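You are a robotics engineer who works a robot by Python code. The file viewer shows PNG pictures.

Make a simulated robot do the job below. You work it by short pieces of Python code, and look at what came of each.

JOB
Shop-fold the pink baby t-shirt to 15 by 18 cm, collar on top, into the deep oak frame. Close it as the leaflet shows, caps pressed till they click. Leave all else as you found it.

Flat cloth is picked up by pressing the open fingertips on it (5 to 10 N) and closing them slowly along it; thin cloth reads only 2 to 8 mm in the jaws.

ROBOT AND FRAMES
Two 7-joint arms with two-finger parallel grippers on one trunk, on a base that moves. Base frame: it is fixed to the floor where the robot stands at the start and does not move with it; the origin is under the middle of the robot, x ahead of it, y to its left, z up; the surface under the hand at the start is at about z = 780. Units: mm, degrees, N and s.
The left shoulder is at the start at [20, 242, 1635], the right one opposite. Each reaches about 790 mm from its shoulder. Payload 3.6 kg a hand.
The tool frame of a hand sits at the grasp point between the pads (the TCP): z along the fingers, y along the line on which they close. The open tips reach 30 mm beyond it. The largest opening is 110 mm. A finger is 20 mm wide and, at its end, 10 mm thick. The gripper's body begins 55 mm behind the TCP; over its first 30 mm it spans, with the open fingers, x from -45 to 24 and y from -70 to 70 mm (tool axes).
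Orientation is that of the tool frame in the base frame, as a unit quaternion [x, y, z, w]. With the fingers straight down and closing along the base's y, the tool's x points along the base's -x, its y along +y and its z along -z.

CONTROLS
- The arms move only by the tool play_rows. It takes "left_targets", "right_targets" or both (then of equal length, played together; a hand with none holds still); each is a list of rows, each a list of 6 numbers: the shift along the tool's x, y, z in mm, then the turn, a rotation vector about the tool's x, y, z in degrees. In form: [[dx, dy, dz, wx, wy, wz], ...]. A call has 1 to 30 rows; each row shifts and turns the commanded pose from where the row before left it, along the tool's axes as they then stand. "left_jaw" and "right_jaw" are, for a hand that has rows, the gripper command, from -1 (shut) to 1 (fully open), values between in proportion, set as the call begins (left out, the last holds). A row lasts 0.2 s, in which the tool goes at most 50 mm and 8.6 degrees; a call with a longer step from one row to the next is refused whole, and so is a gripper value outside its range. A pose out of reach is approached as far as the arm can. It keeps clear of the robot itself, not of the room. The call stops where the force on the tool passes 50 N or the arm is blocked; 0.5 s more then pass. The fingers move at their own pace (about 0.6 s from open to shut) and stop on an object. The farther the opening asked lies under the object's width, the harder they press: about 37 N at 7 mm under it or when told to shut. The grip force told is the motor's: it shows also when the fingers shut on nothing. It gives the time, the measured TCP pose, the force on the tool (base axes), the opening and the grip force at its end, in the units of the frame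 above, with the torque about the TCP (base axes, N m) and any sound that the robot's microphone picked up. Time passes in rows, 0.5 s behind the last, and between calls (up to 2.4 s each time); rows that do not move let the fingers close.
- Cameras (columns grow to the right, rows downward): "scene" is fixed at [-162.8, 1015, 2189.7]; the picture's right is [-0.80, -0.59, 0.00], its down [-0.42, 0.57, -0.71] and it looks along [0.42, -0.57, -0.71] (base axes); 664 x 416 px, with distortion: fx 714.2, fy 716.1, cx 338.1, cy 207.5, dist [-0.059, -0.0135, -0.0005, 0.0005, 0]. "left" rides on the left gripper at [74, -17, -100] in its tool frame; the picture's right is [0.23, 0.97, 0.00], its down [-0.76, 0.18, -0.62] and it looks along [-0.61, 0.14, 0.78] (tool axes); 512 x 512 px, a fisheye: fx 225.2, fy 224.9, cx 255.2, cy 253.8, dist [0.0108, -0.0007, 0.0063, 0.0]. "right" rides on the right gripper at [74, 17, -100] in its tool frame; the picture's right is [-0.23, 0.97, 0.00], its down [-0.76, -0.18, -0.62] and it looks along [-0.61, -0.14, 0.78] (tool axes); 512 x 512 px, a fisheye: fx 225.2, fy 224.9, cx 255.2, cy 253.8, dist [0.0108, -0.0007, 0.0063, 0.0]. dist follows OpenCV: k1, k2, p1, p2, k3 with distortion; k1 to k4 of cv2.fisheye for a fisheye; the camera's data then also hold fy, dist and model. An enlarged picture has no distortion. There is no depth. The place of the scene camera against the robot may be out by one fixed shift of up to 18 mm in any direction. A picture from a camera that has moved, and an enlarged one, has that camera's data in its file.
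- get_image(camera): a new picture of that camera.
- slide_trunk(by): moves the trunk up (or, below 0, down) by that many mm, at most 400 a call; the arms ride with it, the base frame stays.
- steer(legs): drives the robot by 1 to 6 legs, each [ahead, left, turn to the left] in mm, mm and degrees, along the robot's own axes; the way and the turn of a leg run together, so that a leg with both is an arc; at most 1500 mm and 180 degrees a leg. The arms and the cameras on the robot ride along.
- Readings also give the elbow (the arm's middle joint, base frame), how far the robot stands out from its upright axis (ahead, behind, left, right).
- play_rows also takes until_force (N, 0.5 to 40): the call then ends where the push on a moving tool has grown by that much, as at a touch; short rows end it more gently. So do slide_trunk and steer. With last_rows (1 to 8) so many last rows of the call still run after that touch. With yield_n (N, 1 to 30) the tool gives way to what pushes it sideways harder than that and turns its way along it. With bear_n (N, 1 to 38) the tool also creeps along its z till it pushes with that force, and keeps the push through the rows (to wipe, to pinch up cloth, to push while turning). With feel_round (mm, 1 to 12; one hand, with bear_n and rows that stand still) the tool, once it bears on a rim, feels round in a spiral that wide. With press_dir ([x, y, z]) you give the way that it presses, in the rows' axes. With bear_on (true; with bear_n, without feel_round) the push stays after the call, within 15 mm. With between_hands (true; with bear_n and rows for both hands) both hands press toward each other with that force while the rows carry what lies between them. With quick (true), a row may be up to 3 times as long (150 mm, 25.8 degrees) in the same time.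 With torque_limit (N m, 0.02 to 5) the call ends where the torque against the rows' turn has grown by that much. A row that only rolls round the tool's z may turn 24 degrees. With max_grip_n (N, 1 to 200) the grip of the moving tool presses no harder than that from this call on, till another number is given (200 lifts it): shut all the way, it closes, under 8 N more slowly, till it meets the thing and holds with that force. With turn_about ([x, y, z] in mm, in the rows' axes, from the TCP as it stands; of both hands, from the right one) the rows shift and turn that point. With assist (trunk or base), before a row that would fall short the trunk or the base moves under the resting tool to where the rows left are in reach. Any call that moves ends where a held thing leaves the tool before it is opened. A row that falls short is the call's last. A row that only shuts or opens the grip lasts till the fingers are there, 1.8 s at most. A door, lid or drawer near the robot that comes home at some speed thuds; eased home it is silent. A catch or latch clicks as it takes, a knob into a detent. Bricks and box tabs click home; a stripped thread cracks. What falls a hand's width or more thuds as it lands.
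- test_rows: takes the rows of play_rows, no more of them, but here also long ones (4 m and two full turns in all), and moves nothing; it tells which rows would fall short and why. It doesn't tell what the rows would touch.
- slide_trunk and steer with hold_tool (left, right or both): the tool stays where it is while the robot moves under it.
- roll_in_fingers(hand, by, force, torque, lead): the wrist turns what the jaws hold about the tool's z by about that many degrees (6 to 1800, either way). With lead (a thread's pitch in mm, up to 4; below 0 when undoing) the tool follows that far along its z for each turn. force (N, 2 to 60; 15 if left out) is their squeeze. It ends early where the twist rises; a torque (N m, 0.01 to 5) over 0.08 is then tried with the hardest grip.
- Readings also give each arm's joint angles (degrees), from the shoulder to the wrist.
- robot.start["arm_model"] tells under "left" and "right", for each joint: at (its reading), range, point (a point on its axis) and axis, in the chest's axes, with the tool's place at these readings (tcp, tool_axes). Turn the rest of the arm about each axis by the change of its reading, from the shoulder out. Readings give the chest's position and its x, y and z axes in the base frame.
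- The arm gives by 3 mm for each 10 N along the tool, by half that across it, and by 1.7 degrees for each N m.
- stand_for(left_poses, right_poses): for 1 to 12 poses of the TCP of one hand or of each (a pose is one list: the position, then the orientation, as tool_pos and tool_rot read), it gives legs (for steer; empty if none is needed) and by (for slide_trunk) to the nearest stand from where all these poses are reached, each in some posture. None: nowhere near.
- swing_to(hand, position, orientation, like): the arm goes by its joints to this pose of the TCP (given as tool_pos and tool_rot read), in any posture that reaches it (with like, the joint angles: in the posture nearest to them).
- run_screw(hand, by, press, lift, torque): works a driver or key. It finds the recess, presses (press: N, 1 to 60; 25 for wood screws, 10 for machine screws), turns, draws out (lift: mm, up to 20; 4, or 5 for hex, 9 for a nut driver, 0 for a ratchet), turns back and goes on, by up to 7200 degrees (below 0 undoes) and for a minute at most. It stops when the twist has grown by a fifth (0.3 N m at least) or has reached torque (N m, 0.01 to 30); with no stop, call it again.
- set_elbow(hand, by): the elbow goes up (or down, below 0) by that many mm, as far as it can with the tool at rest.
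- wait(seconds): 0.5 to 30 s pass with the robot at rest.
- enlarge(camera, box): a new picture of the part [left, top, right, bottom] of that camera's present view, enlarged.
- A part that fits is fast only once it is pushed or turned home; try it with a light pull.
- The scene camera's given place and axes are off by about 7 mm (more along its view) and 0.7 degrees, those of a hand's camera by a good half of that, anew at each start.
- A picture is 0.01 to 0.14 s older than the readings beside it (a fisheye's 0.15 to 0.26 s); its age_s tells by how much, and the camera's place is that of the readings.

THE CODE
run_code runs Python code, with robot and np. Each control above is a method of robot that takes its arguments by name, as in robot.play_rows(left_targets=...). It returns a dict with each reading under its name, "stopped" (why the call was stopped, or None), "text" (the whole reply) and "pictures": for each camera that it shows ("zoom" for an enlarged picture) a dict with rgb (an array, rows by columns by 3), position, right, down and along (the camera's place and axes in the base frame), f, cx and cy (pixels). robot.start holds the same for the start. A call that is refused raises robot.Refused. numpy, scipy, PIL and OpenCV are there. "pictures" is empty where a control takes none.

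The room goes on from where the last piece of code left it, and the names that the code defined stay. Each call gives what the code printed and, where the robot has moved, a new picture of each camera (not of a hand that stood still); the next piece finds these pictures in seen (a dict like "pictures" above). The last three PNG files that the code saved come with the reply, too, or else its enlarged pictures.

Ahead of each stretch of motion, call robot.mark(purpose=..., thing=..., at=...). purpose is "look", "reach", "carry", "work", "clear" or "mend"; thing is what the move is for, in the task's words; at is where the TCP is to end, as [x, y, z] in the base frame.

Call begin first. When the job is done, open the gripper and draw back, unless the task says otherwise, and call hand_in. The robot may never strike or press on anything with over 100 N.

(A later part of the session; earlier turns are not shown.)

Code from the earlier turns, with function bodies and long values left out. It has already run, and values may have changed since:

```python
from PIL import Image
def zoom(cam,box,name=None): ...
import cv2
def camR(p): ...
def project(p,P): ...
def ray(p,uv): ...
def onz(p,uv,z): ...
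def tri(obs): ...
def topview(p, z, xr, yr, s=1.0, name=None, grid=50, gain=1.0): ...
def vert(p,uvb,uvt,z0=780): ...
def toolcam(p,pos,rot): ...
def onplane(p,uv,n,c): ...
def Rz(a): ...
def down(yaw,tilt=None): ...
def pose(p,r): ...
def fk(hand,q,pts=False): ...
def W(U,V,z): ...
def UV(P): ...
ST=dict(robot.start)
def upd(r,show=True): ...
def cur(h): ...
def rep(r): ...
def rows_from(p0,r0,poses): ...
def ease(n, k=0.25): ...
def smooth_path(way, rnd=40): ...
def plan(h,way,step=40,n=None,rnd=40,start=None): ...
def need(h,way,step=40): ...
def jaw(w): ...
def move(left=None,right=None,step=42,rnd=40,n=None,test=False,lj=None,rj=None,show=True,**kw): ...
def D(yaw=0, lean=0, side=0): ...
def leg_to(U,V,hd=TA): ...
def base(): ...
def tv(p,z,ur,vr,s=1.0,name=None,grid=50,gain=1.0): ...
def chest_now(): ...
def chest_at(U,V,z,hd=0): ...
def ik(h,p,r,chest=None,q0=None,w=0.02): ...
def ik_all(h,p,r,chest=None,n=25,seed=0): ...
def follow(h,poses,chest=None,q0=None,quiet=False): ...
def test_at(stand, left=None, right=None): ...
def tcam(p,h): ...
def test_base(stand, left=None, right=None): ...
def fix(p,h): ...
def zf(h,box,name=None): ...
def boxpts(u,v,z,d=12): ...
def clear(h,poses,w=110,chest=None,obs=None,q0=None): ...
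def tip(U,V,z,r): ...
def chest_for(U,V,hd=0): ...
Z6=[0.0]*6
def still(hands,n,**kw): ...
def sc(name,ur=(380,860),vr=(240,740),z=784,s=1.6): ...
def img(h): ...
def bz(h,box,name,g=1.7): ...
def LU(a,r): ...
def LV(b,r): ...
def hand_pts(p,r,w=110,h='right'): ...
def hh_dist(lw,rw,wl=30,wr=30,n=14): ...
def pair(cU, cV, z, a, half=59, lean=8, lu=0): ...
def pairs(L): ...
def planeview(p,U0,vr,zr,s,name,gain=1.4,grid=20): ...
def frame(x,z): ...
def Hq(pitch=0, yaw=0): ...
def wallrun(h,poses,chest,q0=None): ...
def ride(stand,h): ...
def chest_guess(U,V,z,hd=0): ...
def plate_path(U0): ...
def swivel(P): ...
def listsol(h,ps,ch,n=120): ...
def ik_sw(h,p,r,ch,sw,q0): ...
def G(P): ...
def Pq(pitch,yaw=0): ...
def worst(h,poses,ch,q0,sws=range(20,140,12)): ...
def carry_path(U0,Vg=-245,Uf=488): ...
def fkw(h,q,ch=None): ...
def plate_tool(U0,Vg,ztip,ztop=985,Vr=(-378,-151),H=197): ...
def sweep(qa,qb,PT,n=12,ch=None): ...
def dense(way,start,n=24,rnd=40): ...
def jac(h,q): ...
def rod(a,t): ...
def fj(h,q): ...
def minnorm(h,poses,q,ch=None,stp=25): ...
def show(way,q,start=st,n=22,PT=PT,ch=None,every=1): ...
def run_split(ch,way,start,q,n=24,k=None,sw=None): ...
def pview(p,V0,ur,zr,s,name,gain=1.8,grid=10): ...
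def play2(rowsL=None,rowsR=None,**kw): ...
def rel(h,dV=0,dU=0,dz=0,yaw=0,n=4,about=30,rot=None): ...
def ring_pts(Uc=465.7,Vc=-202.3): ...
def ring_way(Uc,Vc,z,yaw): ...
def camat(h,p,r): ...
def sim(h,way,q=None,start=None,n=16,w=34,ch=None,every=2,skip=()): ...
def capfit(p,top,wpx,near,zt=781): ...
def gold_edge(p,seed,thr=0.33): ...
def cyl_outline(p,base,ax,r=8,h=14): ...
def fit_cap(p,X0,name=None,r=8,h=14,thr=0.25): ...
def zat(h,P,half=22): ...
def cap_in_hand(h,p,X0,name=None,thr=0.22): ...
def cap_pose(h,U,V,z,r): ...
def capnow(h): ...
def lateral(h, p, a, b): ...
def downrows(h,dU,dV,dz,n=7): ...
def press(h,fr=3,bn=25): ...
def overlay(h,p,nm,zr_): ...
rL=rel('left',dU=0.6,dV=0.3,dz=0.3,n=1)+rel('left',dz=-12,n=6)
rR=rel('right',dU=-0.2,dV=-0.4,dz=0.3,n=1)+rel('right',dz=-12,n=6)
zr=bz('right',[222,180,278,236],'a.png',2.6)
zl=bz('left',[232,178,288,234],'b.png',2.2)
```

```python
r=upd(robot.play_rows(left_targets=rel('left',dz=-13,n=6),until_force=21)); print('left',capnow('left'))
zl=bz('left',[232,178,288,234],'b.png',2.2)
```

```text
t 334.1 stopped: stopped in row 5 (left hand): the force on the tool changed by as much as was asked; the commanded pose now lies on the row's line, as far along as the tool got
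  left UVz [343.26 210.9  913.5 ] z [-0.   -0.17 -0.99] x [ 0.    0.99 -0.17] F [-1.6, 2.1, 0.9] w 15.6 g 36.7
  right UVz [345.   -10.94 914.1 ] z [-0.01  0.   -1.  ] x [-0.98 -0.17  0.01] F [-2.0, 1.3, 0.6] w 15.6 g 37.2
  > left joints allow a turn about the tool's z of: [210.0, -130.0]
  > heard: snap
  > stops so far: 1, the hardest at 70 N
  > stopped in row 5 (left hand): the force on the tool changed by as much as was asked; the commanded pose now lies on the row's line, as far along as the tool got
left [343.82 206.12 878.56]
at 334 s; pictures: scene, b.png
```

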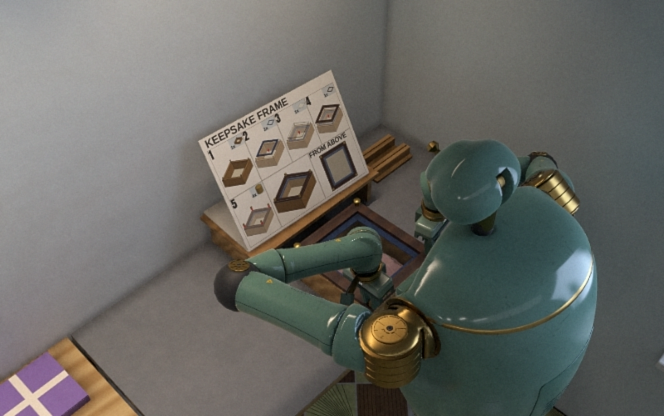

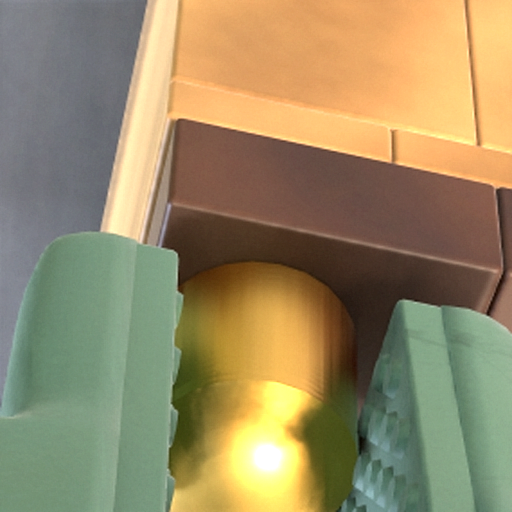

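```python
r=play2(rel('left',dz=1.8,n=2)+[Z6,Z6],rel('right',dz=1.8,n=2)+[Z6,Z6]); print(capnow('right'),capnow('left'),ST.get('left_mean force'),ST.get('right_mean force'))
```

```text
t 335.0 stopped: None
  left UVz [343.6  210.54 913.9 ] z [-0.   -0.17 -0.99] x [-0.    0.99 -0.17] F [-0.8, 0.5, -3.7] w 15.6 g 37.9
  right UVz [345.65 -11.26 914.4 ] z [-0.01  0.   -1.  ] x [-0.98 -0.17  0.01] F [-0.3, -1.4, -5.3] w 15.6 g 36.5
  > left joints allow a turn about the tool's z of: [220.0, -130.0]
  > right joints allow a turn about the tool's z of: [60.0, -300.0]
  > stops so far: 1, the hardest at 70 N
[344.12 -11.1  879.62] [344.07 205.85 878.95] [-0.89, 2.07, -3.58] [-0.67, -1.71, -5.22]
at 335 s; pictures: scene
```

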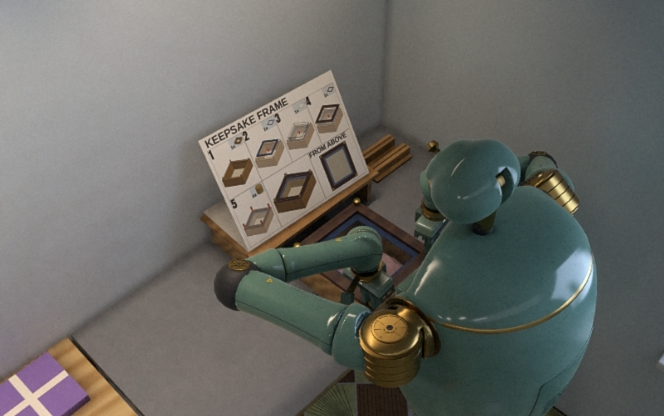

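```python
pr,rr=cur('right'); pl,rl=cur('left')
wr=[(pr+[0,0,50],rr),tip(360,-130,1010,D(30,0))]; wl=[(pl+[0,0,50],rl),tip(385,320,1010,D(-90,0))]
t_=move(right=wr,left=wl,test=True)
if 'every row' in t_['text']:
    robot.mark(purpose='clear',thing='closed keepsake frame',at=[float(x) for x in wr[-1][0]])
    r=play2(rel('left',dz=-1,n=1)+[Z6,Z6]+list(plan('left',wl,n=8,rnd=25)),rel('right',dz=-1,n=1)+[Z6,Z6]+list(plan('right',wr,n=8,rnd=25)),left_jaw=jaw(50),right_jaw=jaw(50))
    ps=bz('scene',[280,180,440,320],'s.png',1.7)
    pR=img('right'); tv(pR,876,(310,630),(-60,260),2.6,'r.png',grid=20,gain=2.0)
    ps0=img('scene'); tv(ps0,876,(310,630),(-60,260),2.6,'t.png',grid=20,gain=1.7)
```

```text
6 rows: every row is in reach
t 337.8 stopped: None
  left UVz [ 384.14  319.4  1040.5 ] z [ 0. -0. -1.] x [ 0.  1. -0.] F [0.0, -0.1, -0.3] w 49.7 g 0.0
  right UVz [ 359.62 -129.94 1040.4 ] z [ 0.  0. -1.] x [-0.87 -0.5  -0.  ] F [-0.3, 0.0, -0.9] w 49.7 g 0.0
  > left joints allow a turn about the tool's z of: [250.0, -180.0]
  > right joints allow a turn about the tool's z of: [100.0, -270.0]
  > stops so far: 1, the hardest at 70 N
at 338 s; pictures: scene, right, left, s.png, r.png, t.png
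```

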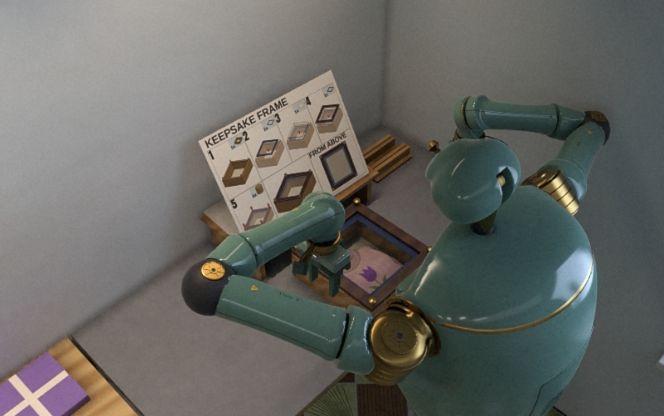

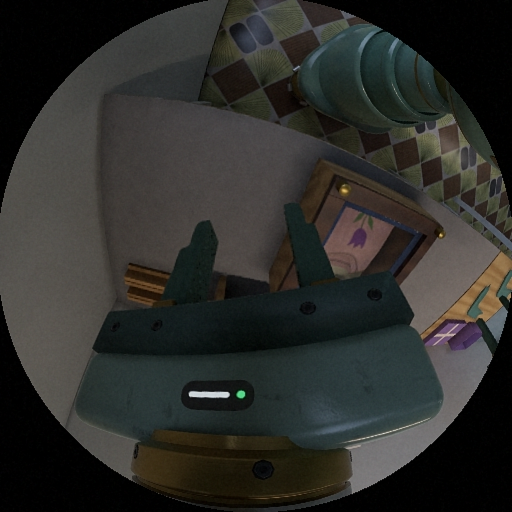

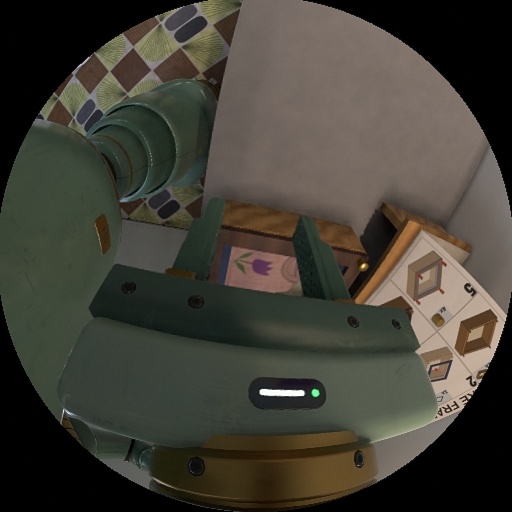

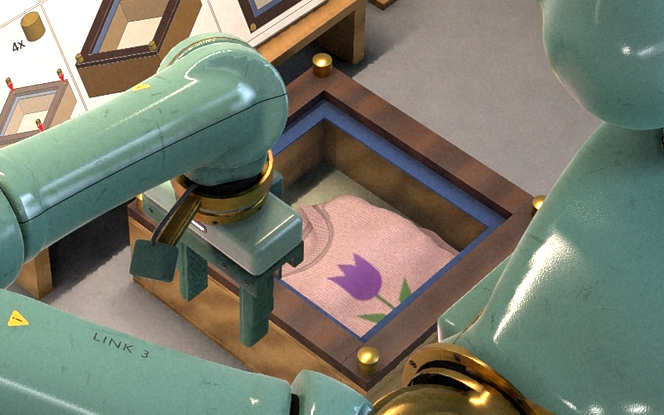

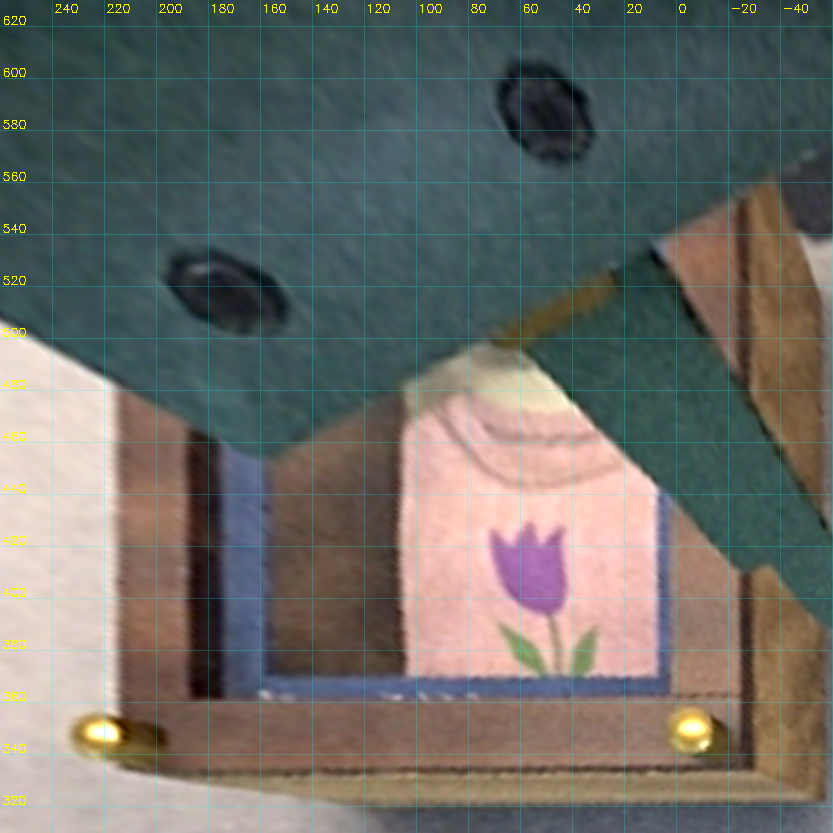

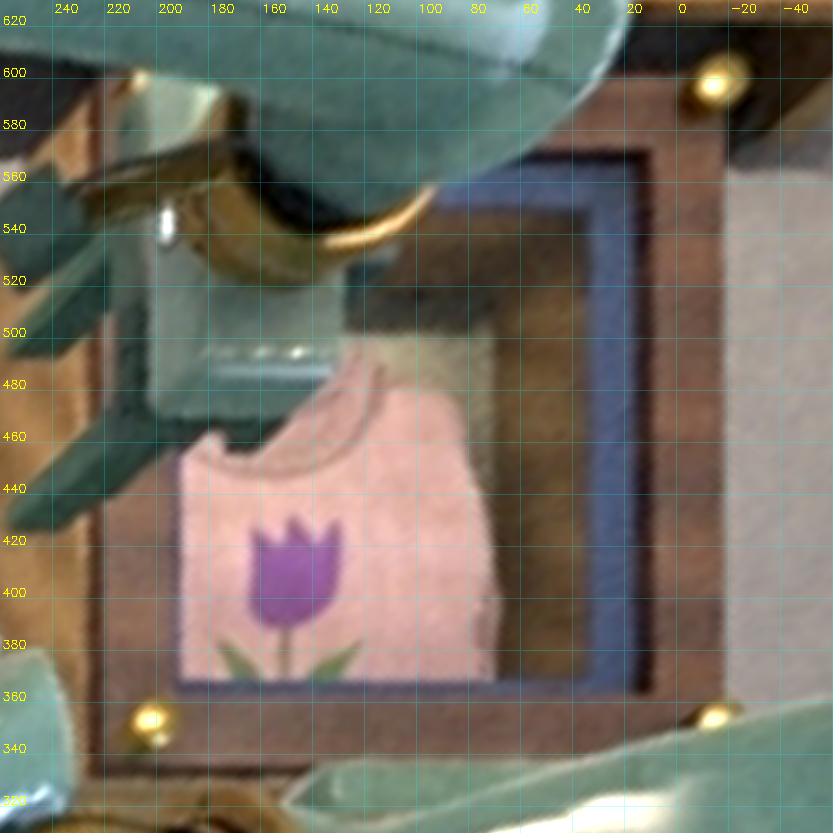

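```python
ims=[]
for h,P,hf in(('right',W(344,-10,884),16),('right',W(344,206,884),14),('scene',W(594,-9,884),12),('left',W(591,205,884),14)):
    u,v=project(img(h),P[None])[0]; z=zoom(h,[int(u-hf),int(v-hf),int(u+hf),int(v+hf)])
    ims.append(cv2.resize(np.clip(z['rgb']*2.0,0,255).astype(np.uint8),(512,512) if h!='scene' else (816,512))[:, (152 if h=='scene' else 0):(664 if h=='scene' else 512)])
Image.fromarray(np.vstack([np.hstack(ims[:2]),np.hstack(ims[2:])])).save('caps.png')
```

```text
at 338 s; pictures: caps.png
```

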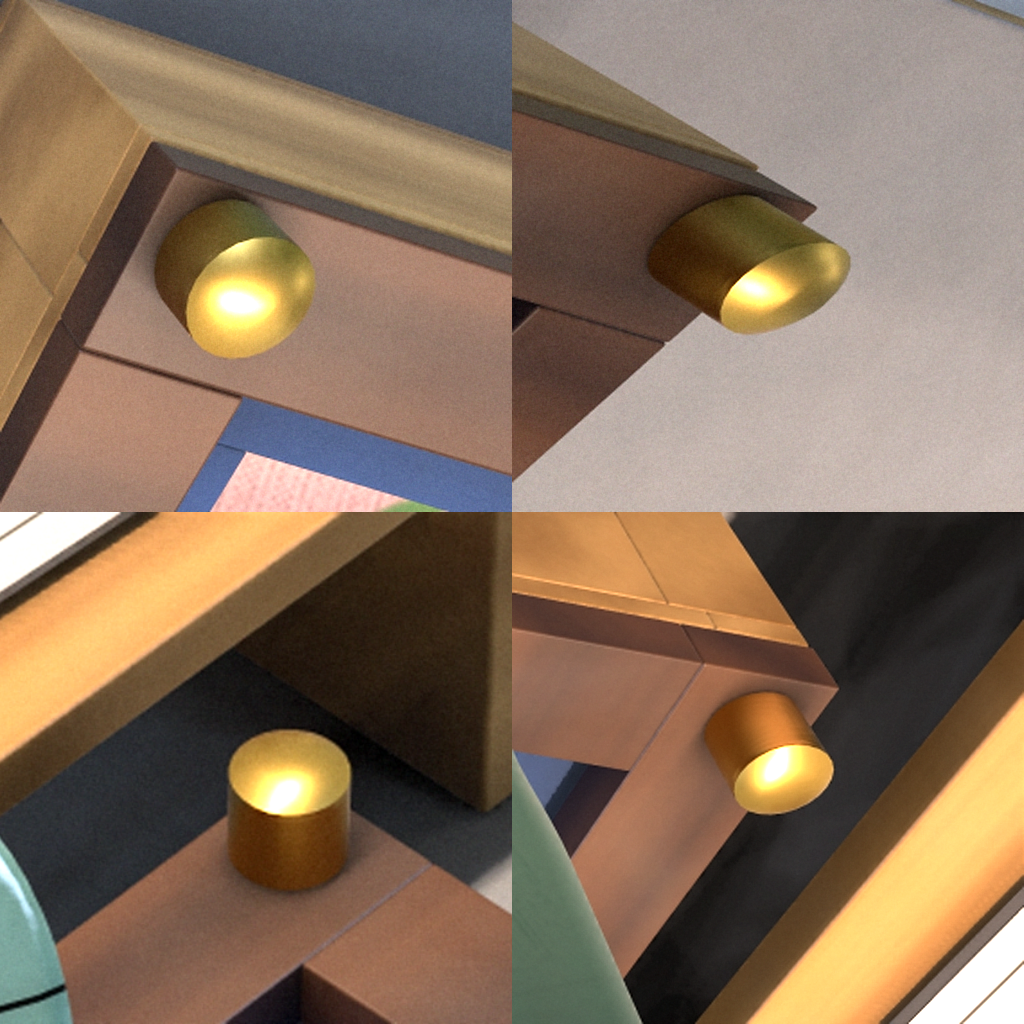

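Request:
hand_in()

```text
Handed in.
```

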